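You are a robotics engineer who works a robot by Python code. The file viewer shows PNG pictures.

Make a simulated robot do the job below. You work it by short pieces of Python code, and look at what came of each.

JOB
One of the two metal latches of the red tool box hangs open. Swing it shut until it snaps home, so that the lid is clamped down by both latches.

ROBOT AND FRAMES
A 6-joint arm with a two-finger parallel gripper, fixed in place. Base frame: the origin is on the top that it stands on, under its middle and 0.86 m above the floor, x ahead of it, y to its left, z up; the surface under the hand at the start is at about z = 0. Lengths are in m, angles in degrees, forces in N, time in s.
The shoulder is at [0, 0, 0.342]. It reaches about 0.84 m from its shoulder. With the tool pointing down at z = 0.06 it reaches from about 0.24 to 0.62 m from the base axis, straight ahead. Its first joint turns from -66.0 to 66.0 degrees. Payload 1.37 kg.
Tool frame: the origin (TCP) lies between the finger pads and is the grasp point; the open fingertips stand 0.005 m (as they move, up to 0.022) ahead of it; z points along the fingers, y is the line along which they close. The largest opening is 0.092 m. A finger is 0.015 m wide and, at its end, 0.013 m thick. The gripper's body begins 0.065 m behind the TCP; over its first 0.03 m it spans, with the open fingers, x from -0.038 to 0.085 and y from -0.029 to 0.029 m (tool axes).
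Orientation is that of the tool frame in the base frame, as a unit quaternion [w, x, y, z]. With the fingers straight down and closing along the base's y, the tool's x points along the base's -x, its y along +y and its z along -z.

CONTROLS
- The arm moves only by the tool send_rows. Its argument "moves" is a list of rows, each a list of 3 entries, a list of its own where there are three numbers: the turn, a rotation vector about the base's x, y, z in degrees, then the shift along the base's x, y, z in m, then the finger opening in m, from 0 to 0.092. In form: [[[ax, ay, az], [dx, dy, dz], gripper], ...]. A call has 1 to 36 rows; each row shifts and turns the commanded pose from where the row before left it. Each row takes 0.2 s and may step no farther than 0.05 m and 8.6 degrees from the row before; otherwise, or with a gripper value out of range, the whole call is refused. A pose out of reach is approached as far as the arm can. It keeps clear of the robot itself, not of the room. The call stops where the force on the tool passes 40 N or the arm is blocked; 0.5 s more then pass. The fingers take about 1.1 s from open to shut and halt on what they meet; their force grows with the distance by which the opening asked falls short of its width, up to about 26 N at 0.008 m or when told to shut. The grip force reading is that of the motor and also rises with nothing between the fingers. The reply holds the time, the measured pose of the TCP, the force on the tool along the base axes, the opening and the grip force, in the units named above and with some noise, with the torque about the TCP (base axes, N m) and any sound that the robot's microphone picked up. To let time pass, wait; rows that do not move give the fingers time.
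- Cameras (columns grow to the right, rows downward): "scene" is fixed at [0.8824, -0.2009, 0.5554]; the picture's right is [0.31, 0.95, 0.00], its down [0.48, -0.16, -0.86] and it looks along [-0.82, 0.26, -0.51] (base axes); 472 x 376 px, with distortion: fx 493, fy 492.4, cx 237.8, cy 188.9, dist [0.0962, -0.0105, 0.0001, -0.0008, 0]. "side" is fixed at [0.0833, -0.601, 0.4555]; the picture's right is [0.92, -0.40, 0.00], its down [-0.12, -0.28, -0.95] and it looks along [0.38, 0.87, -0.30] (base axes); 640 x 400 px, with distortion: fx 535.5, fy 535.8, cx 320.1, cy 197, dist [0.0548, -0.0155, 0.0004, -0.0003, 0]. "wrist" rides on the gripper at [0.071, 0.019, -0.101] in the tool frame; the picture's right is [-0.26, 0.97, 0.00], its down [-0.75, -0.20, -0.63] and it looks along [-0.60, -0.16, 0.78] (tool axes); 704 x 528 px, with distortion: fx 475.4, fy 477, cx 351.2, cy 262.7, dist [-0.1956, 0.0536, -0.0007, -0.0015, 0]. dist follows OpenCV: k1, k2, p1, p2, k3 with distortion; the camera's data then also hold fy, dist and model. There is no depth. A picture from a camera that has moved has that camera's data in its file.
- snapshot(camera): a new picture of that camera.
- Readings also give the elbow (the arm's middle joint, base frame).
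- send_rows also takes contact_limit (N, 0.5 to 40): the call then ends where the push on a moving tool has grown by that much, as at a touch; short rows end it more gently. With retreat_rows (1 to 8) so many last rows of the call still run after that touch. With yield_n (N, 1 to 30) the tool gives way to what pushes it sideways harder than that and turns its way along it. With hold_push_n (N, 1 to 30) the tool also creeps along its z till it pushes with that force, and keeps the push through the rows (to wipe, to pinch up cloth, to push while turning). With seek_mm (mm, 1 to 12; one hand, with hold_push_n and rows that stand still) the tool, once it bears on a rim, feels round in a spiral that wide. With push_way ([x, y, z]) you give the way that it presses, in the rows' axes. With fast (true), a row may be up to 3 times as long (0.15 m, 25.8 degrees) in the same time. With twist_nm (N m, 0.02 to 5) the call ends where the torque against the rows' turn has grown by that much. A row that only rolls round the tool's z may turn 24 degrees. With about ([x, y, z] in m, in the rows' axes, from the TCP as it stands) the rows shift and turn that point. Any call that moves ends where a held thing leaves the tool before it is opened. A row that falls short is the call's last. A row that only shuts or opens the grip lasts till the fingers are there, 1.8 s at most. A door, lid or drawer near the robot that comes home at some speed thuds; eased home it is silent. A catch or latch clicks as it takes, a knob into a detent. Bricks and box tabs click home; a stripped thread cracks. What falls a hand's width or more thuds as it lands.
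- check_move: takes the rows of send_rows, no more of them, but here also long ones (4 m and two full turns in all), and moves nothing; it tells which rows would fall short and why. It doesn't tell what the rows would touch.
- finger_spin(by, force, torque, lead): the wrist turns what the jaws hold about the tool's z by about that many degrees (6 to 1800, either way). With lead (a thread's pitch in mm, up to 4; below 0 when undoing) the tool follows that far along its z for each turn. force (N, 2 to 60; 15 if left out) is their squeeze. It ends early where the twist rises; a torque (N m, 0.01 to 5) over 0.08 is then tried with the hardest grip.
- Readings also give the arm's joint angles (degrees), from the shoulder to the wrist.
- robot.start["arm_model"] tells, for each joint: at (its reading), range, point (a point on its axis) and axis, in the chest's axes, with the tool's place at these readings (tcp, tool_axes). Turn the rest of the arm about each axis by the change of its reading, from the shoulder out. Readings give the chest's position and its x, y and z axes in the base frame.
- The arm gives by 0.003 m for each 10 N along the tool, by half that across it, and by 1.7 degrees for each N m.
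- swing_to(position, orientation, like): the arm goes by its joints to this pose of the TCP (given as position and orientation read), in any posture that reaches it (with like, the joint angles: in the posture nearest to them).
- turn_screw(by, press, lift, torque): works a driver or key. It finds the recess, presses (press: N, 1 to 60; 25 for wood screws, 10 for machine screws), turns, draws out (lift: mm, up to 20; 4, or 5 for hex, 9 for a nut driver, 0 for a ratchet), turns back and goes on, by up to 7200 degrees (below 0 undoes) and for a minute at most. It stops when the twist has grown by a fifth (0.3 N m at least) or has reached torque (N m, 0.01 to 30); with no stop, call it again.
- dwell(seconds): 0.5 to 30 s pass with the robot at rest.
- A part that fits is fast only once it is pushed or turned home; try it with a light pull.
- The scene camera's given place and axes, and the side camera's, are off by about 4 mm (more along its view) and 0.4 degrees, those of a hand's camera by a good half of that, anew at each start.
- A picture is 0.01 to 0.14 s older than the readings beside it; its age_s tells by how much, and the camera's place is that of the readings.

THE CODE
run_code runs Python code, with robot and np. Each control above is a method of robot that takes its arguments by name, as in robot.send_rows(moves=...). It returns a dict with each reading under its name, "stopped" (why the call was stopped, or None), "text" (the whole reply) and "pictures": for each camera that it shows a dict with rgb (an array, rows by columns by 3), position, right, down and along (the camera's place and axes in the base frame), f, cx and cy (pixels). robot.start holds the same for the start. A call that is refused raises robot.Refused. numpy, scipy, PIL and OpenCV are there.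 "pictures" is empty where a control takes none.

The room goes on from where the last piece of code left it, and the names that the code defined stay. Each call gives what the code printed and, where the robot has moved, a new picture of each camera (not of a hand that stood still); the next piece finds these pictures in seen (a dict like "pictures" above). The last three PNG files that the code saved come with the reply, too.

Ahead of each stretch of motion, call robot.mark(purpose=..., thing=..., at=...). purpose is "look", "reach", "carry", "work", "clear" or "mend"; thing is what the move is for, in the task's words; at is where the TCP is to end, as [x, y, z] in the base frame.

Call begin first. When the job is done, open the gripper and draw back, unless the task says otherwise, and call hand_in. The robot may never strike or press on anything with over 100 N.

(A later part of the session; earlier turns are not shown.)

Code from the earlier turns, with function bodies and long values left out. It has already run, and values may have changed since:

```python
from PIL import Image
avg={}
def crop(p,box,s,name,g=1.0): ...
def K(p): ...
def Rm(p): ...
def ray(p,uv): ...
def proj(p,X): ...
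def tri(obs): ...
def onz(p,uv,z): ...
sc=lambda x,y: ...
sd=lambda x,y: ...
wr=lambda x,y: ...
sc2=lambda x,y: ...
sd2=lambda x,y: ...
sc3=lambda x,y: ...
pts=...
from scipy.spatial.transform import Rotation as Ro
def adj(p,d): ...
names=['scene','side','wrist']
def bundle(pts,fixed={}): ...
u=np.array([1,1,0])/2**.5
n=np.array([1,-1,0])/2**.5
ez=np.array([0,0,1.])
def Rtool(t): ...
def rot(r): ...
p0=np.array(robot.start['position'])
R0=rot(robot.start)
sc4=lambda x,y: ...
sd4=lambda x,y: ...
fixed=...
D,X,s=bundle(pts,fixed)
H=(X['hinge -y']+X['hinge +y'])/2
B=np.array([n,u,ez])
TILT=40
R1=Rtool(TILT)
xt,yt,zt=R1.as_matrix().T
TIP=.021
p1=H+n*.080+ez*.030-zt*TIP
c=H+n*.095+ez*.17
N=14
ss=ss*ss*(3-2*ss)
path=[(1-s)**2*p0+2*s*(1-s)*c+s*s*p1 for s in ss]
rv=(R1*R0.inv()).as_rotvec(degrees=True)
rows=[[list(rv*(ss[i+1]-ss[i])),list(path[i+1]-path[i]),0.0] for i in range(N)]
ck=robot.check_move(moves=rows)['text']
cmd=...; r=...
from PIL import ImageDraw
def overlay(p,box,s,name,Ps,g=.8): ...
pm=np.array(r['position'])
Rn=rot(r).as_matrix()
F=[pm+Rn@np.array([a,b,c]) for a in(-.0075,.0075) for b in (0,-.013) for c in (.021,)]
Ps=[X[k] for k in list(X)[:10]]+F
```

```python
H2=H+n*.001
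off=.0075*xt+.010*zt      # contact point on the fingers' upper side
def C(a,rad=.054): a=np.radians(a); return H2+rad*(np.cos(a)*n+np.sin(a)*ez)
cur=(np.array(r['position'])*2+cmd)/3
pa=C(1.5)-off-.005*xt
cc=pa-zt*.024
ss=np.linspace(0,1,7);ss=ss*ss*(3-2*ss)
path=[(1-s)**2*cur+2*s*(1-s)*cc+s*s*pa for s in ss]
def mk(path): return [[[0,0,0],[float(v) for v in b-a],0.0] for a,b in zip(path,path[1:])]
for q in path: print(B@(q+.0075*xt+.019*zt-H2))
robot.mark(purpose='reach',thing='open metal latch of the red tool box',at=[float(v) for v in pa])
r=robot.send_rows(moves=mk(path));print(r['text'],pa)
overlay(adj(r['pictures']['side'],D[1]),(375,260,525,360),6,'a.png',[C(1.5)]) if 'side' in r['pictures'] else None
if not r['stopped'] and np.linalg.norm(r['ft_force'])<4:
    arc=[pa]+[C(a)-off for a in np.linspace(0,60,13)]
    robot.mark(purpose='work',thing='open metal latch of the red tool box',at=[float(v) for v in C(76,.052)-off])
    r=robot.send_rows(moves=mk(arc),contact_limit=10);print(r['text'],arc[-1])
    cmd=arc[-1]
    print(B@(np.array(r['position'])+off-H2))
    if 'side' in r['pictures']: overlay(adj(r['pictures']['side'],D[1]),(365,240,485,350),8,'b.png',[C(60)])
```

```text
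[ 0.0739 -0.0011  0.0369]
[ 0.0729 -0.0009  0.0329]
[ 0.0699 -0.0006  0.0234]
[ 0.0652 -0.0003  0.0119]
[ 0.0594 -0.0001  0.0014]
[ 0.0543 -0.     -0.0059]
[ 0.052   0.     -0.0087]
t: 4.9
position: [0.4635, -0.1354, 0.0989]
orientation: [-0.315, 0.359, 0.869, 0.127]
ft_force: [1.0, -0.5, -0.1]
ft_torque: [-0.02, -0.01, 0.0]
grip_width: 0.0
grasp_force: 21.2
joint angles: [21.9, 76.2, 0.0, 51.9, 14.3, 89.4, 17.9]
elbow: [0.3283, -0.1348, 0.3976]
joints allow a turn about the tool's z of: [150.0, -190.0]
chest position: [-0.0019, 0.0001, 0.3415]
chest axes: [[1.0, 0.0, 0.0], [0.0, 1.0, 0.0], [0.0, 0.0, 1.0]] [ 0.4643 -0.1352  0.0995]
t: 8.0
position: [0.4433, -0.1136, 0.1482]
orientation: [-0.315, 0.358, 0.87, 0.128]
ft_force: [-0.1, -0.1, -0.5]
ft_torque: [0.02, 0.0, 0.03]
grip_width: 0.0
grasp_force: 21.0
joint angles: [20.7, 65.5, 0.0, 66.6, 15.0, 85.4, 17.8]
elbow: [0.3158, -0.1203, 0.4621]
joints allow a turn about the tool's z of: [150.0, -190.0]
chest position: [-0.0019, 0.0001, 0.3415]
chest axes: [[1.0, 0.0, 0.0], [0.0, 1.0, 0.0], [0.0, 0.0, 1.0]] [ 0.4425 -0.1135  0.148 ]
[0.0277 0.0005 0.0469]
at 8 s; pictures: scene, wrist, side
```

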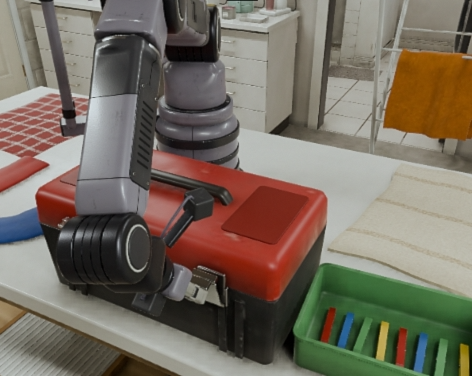

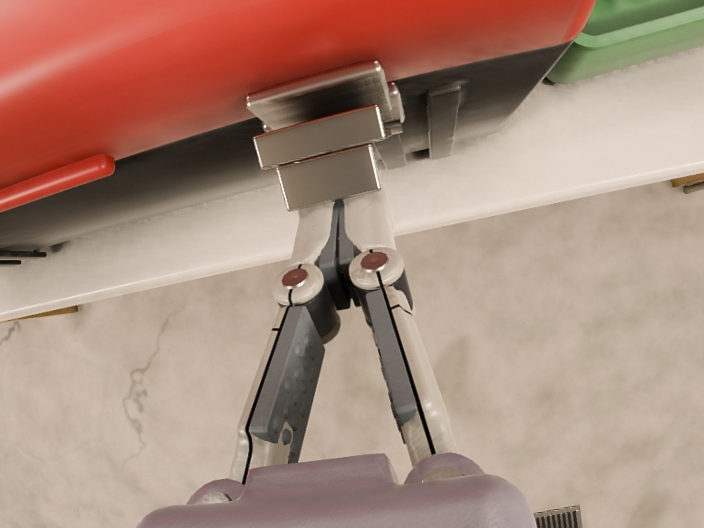

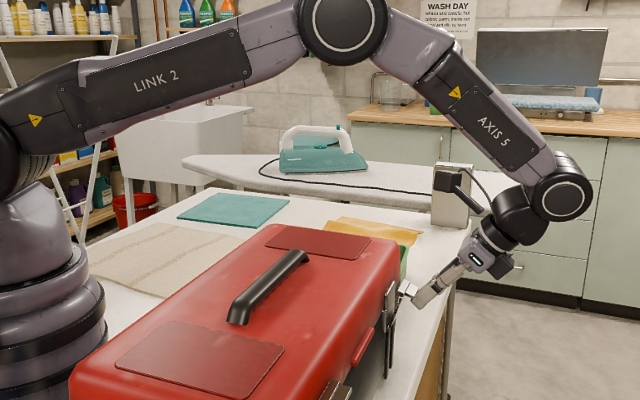

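```python
def lever(da):
    Rr=Ro.from_rotvec(-u*np.radians(da))
    return [H2+Rr.apply(X[k]-H) for k in list(X)[4:10]]
print([B@(q-H2) for q in lever(56)])
Ps=lever(56)+[X[k]+n*.001 for k in list(X)[:4]]
overlay(adj(seen['side'],D[1]),(370,255,460,345),10,'a.png',Ps)
overlay(adj(seen['wrist'],D[2]),(230,40,430,300),4,'b.png',Ps)
```

```text
[array([ 0.0088, -0.0173,  0.0511]), array([0.0083, 0.0159, 0.0512]), array([ 0.0073, -0.017 ,  0.0457]), array([0.0071, 0.0163, 0.0453]), array([ 0.029 , -0.0127,  0.0453]), array([0.029 , 0.0125, 0.0465])]
at 8 s; pictures: a.png, b.png
```

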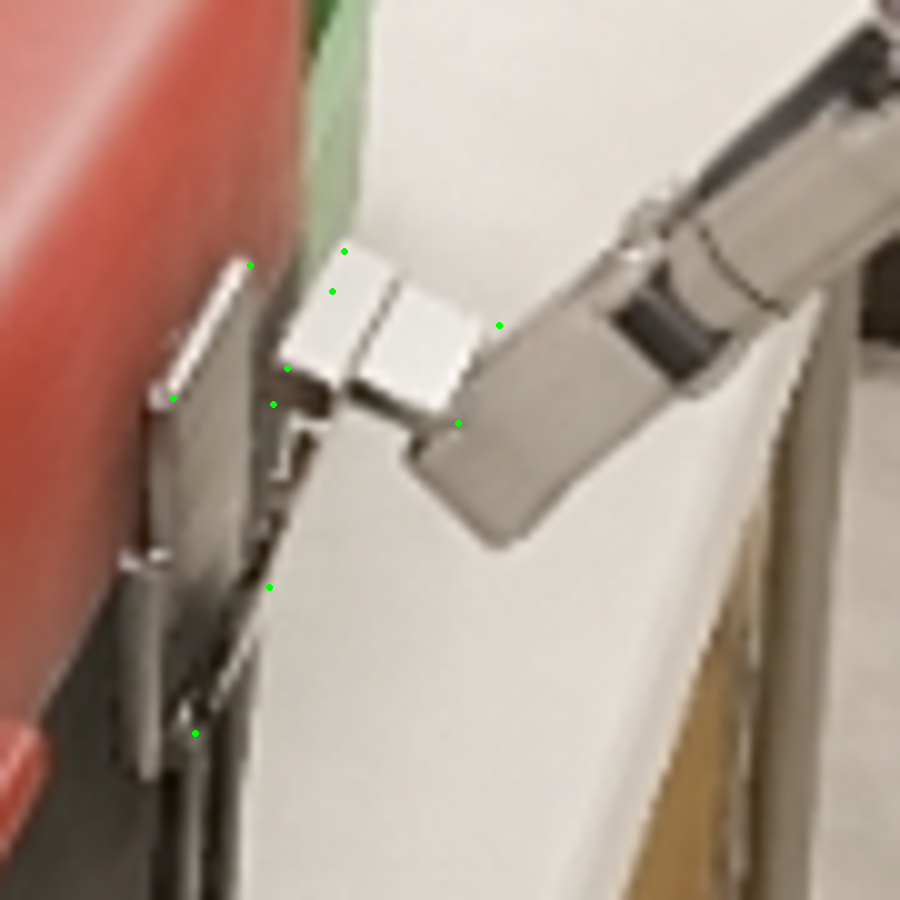

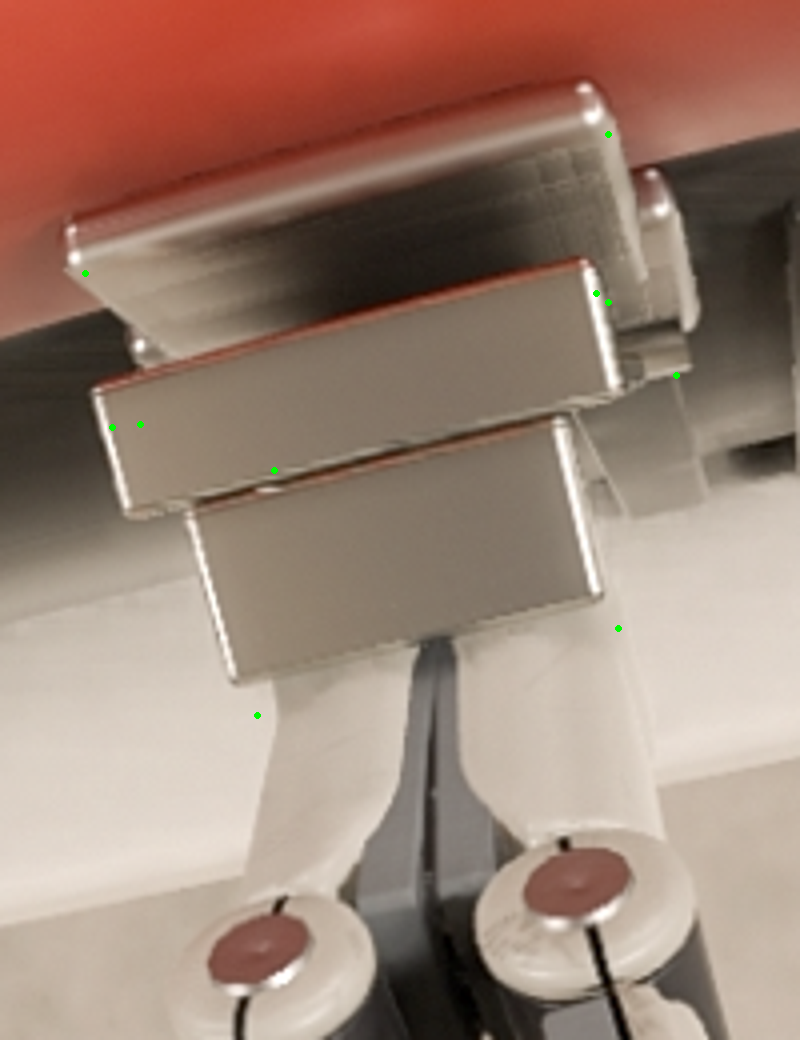

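```python
steps=[(-.004,.0016),(-.004,.0011),(-.003,.0005),(-.002,.0002),(-.002,0),(-.0015,0),(-.0015,0)]
rows=[[[0,0,0],[float(v) for v in a*n+b*ez],0.0] for a,b in steps]
end=cmd+sum(a*n+b*ez for a,b in steps)
robot.mark(purpose='work',thing='open metal latch of the red tool box',at=[float(v) for v in end])
r=robot.send_rows(moves=rows,contact_limit=16);print(r['text'])
print(B@(np.array(r['position'])+off-H2),B@np.array(r['ft_force']))
S={c:robot.snapshot(camera=c)['pictures'][c] for c in names}
Ps=lever(75)+[X[k] for k in list(X)[:4]]
overlay(adj(S['side'],D[1]),(370,255,460,345),10,'a.png',Ps)
overlay(adj(S['wrist'],D[2]),(230,40,430,300),4,'b.png',Ps)
```

```text
t: 9.7
position: [0.4312, -0.1, 0.1509]
orientation: [-0.315, 0.358, 0.87, 0.128]
ft_force: [2.5, -1.9, 0.2]
ft_torque: [-0.02, -0.02, 0.0]
grip_width: 0.0
grasp_force: 19.9
joint angles: [19.9, 62.6, 0.0, 72.8, 15.6, 81.9, 17.5]
elbow: [0.3081, -0.1109, 0.4829]
joints allow a turn about the tool's z of: [150.0, -190.0]
chest position: [-0.0019, 0.0001, 0.3415]
chest axes: [[1.0, 0.0, 0.0], [0.0, 1.0, 0.0], [0.0, 0.0, 1.0]]
heard: click
[0.0095 0.0015 0.0496] [3.1113 0.4243 0.2   ]
at 10 s; pictures: scene, wrist, side, a.png, b.png
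```

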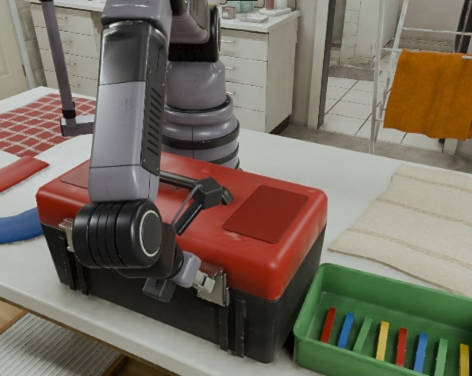

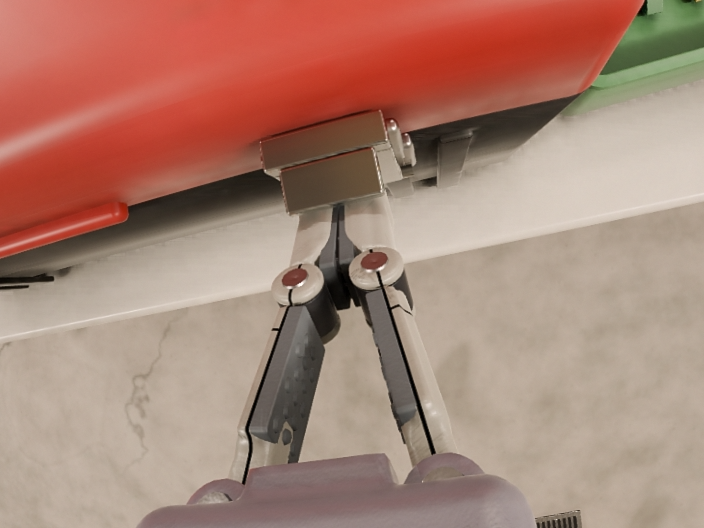

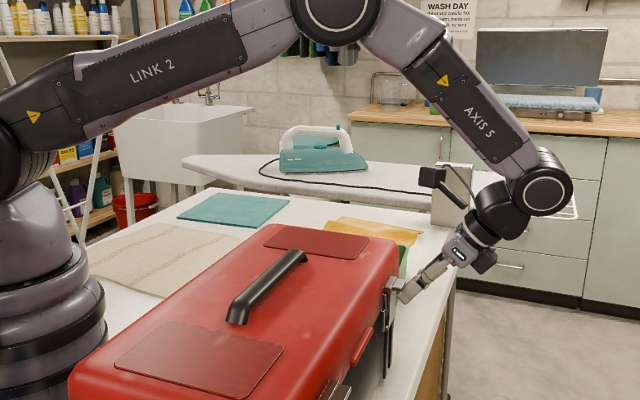

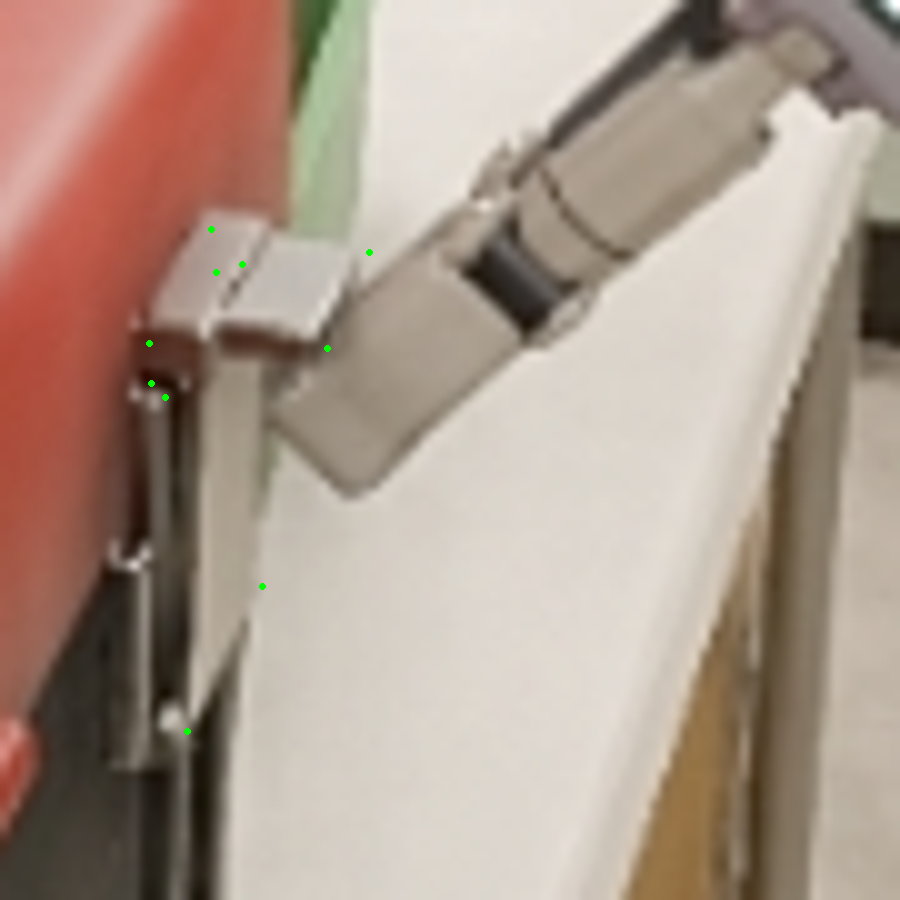

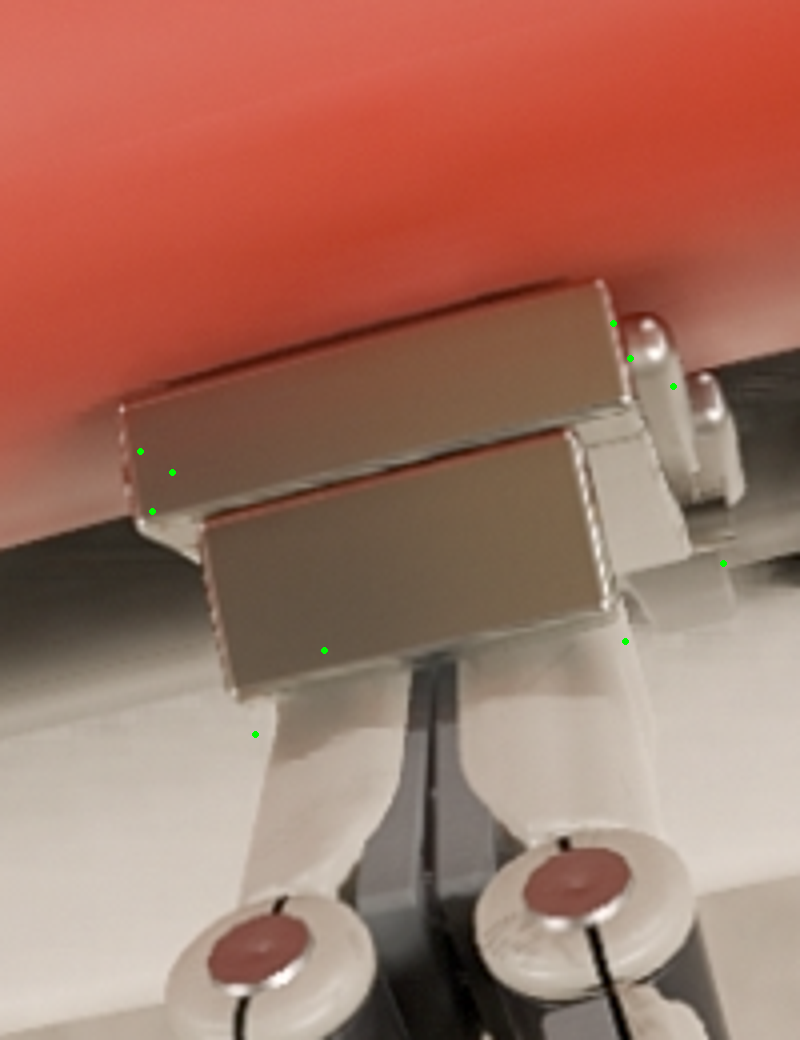

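```python
cur=np.array(r['position'])
pe=cur+n*.07+ez*.12
cc=cur+n*.065+ez*.015
N=10
ss=np.linspace(0,1,N+1);ss=ss*ss*(3-2*ss)
path=[(1-s)**2*cur+2*s*(1-s)*cc+s*s*pe for s in ss]
rows=[[[0,0,0],[float(v) for v in path[i+1]-path[i]],0.0 if i<2 else .092] for i in range(N)]
ck=robot.check_move(moves=rows)['text'];print(ck)
if 'every row' not in ck:
    rv=(Rtool(25)*R1.inv()).as_rotvec(degrees=True)
    for i in range(N): rows[i][0]=[float(v) for v in rv*(ss[i+1]**2-ss[i]**2)]
    ck=robot.check_move(moves=rows)['text'];print(ck)
if 'every row' in ck:
    robot.mark(purpose='clear',thing='metal latch of the red tool box',at=[float(v) for v in pe])
    r=robot.send_rows(moves=rows);print(r['text'])
    S={c:robot.snapshot(camera=c)['pictures'][c] for c in names}
    crop(S['side'],(300,260,460,400),7,'a.png',.8)
    crop(S['scene'],(30,190,270,376),5,'b.png',.8)
```

```text
every row is in reach
t: 12.0
position: [0.4791, -0.1497, 0.271]
orientation: [-0.315, 0.358, 0.869, 0.132]
ft_force: [-0.1, 0.4, -0.3]
ft_torque: [-0.04, -0.02, -0.03]
grip_width: 0.0915
grasp_force: 0.1
joint angles: [22.8, 64.4, 0.0, 41.7, 15.2, 110.9, 22.8]
elbow: [0.3101, -0.1289, 0.4702]
joints allow a turn about the tool's z of: [150.0, -190.0]
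chest position: [-0.0019, 0.0001, 0.3415]
chest axes: [[1.0, 0.0, 0.0], [0.0, 1.0, 0.0], [0.0, 0.0, 1.0]]
at 12 s; pictures: scene, wrist, side, a.png, b.png
```

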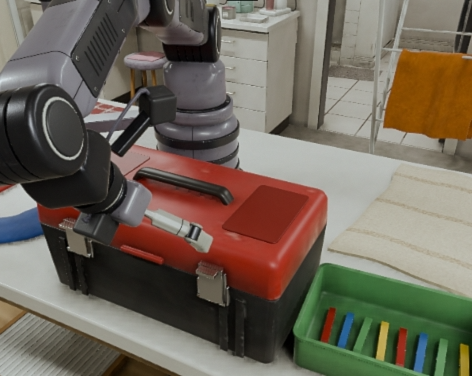

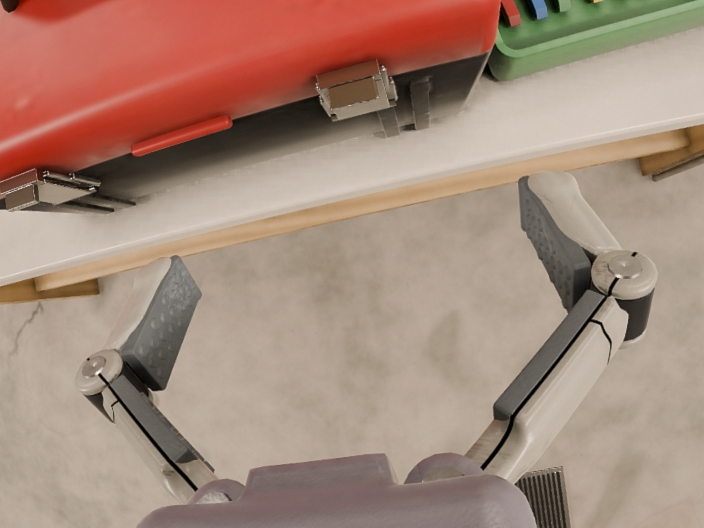

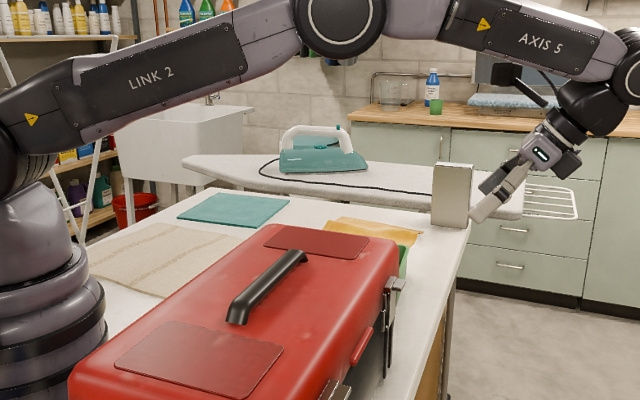

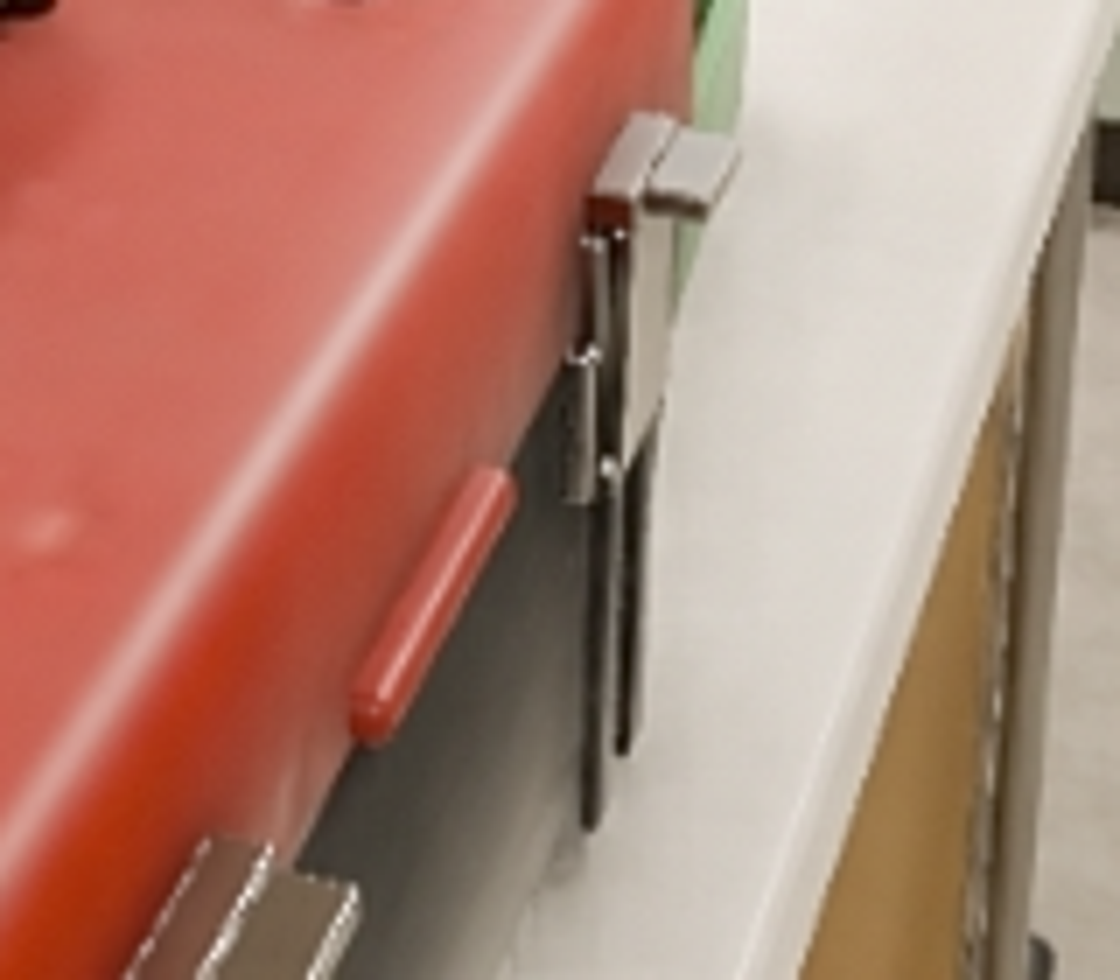

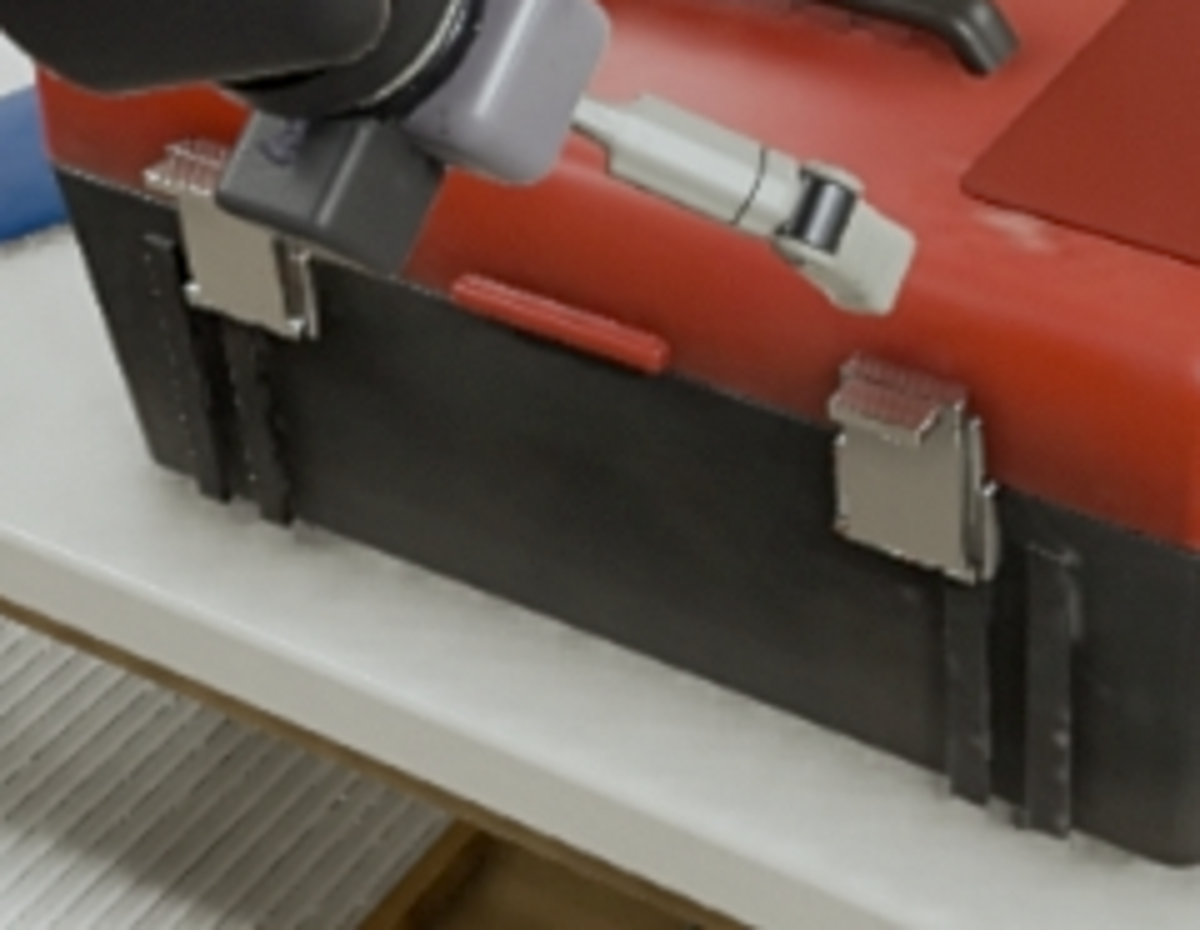

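Request:
hand_in()

```text
Handed in.
```

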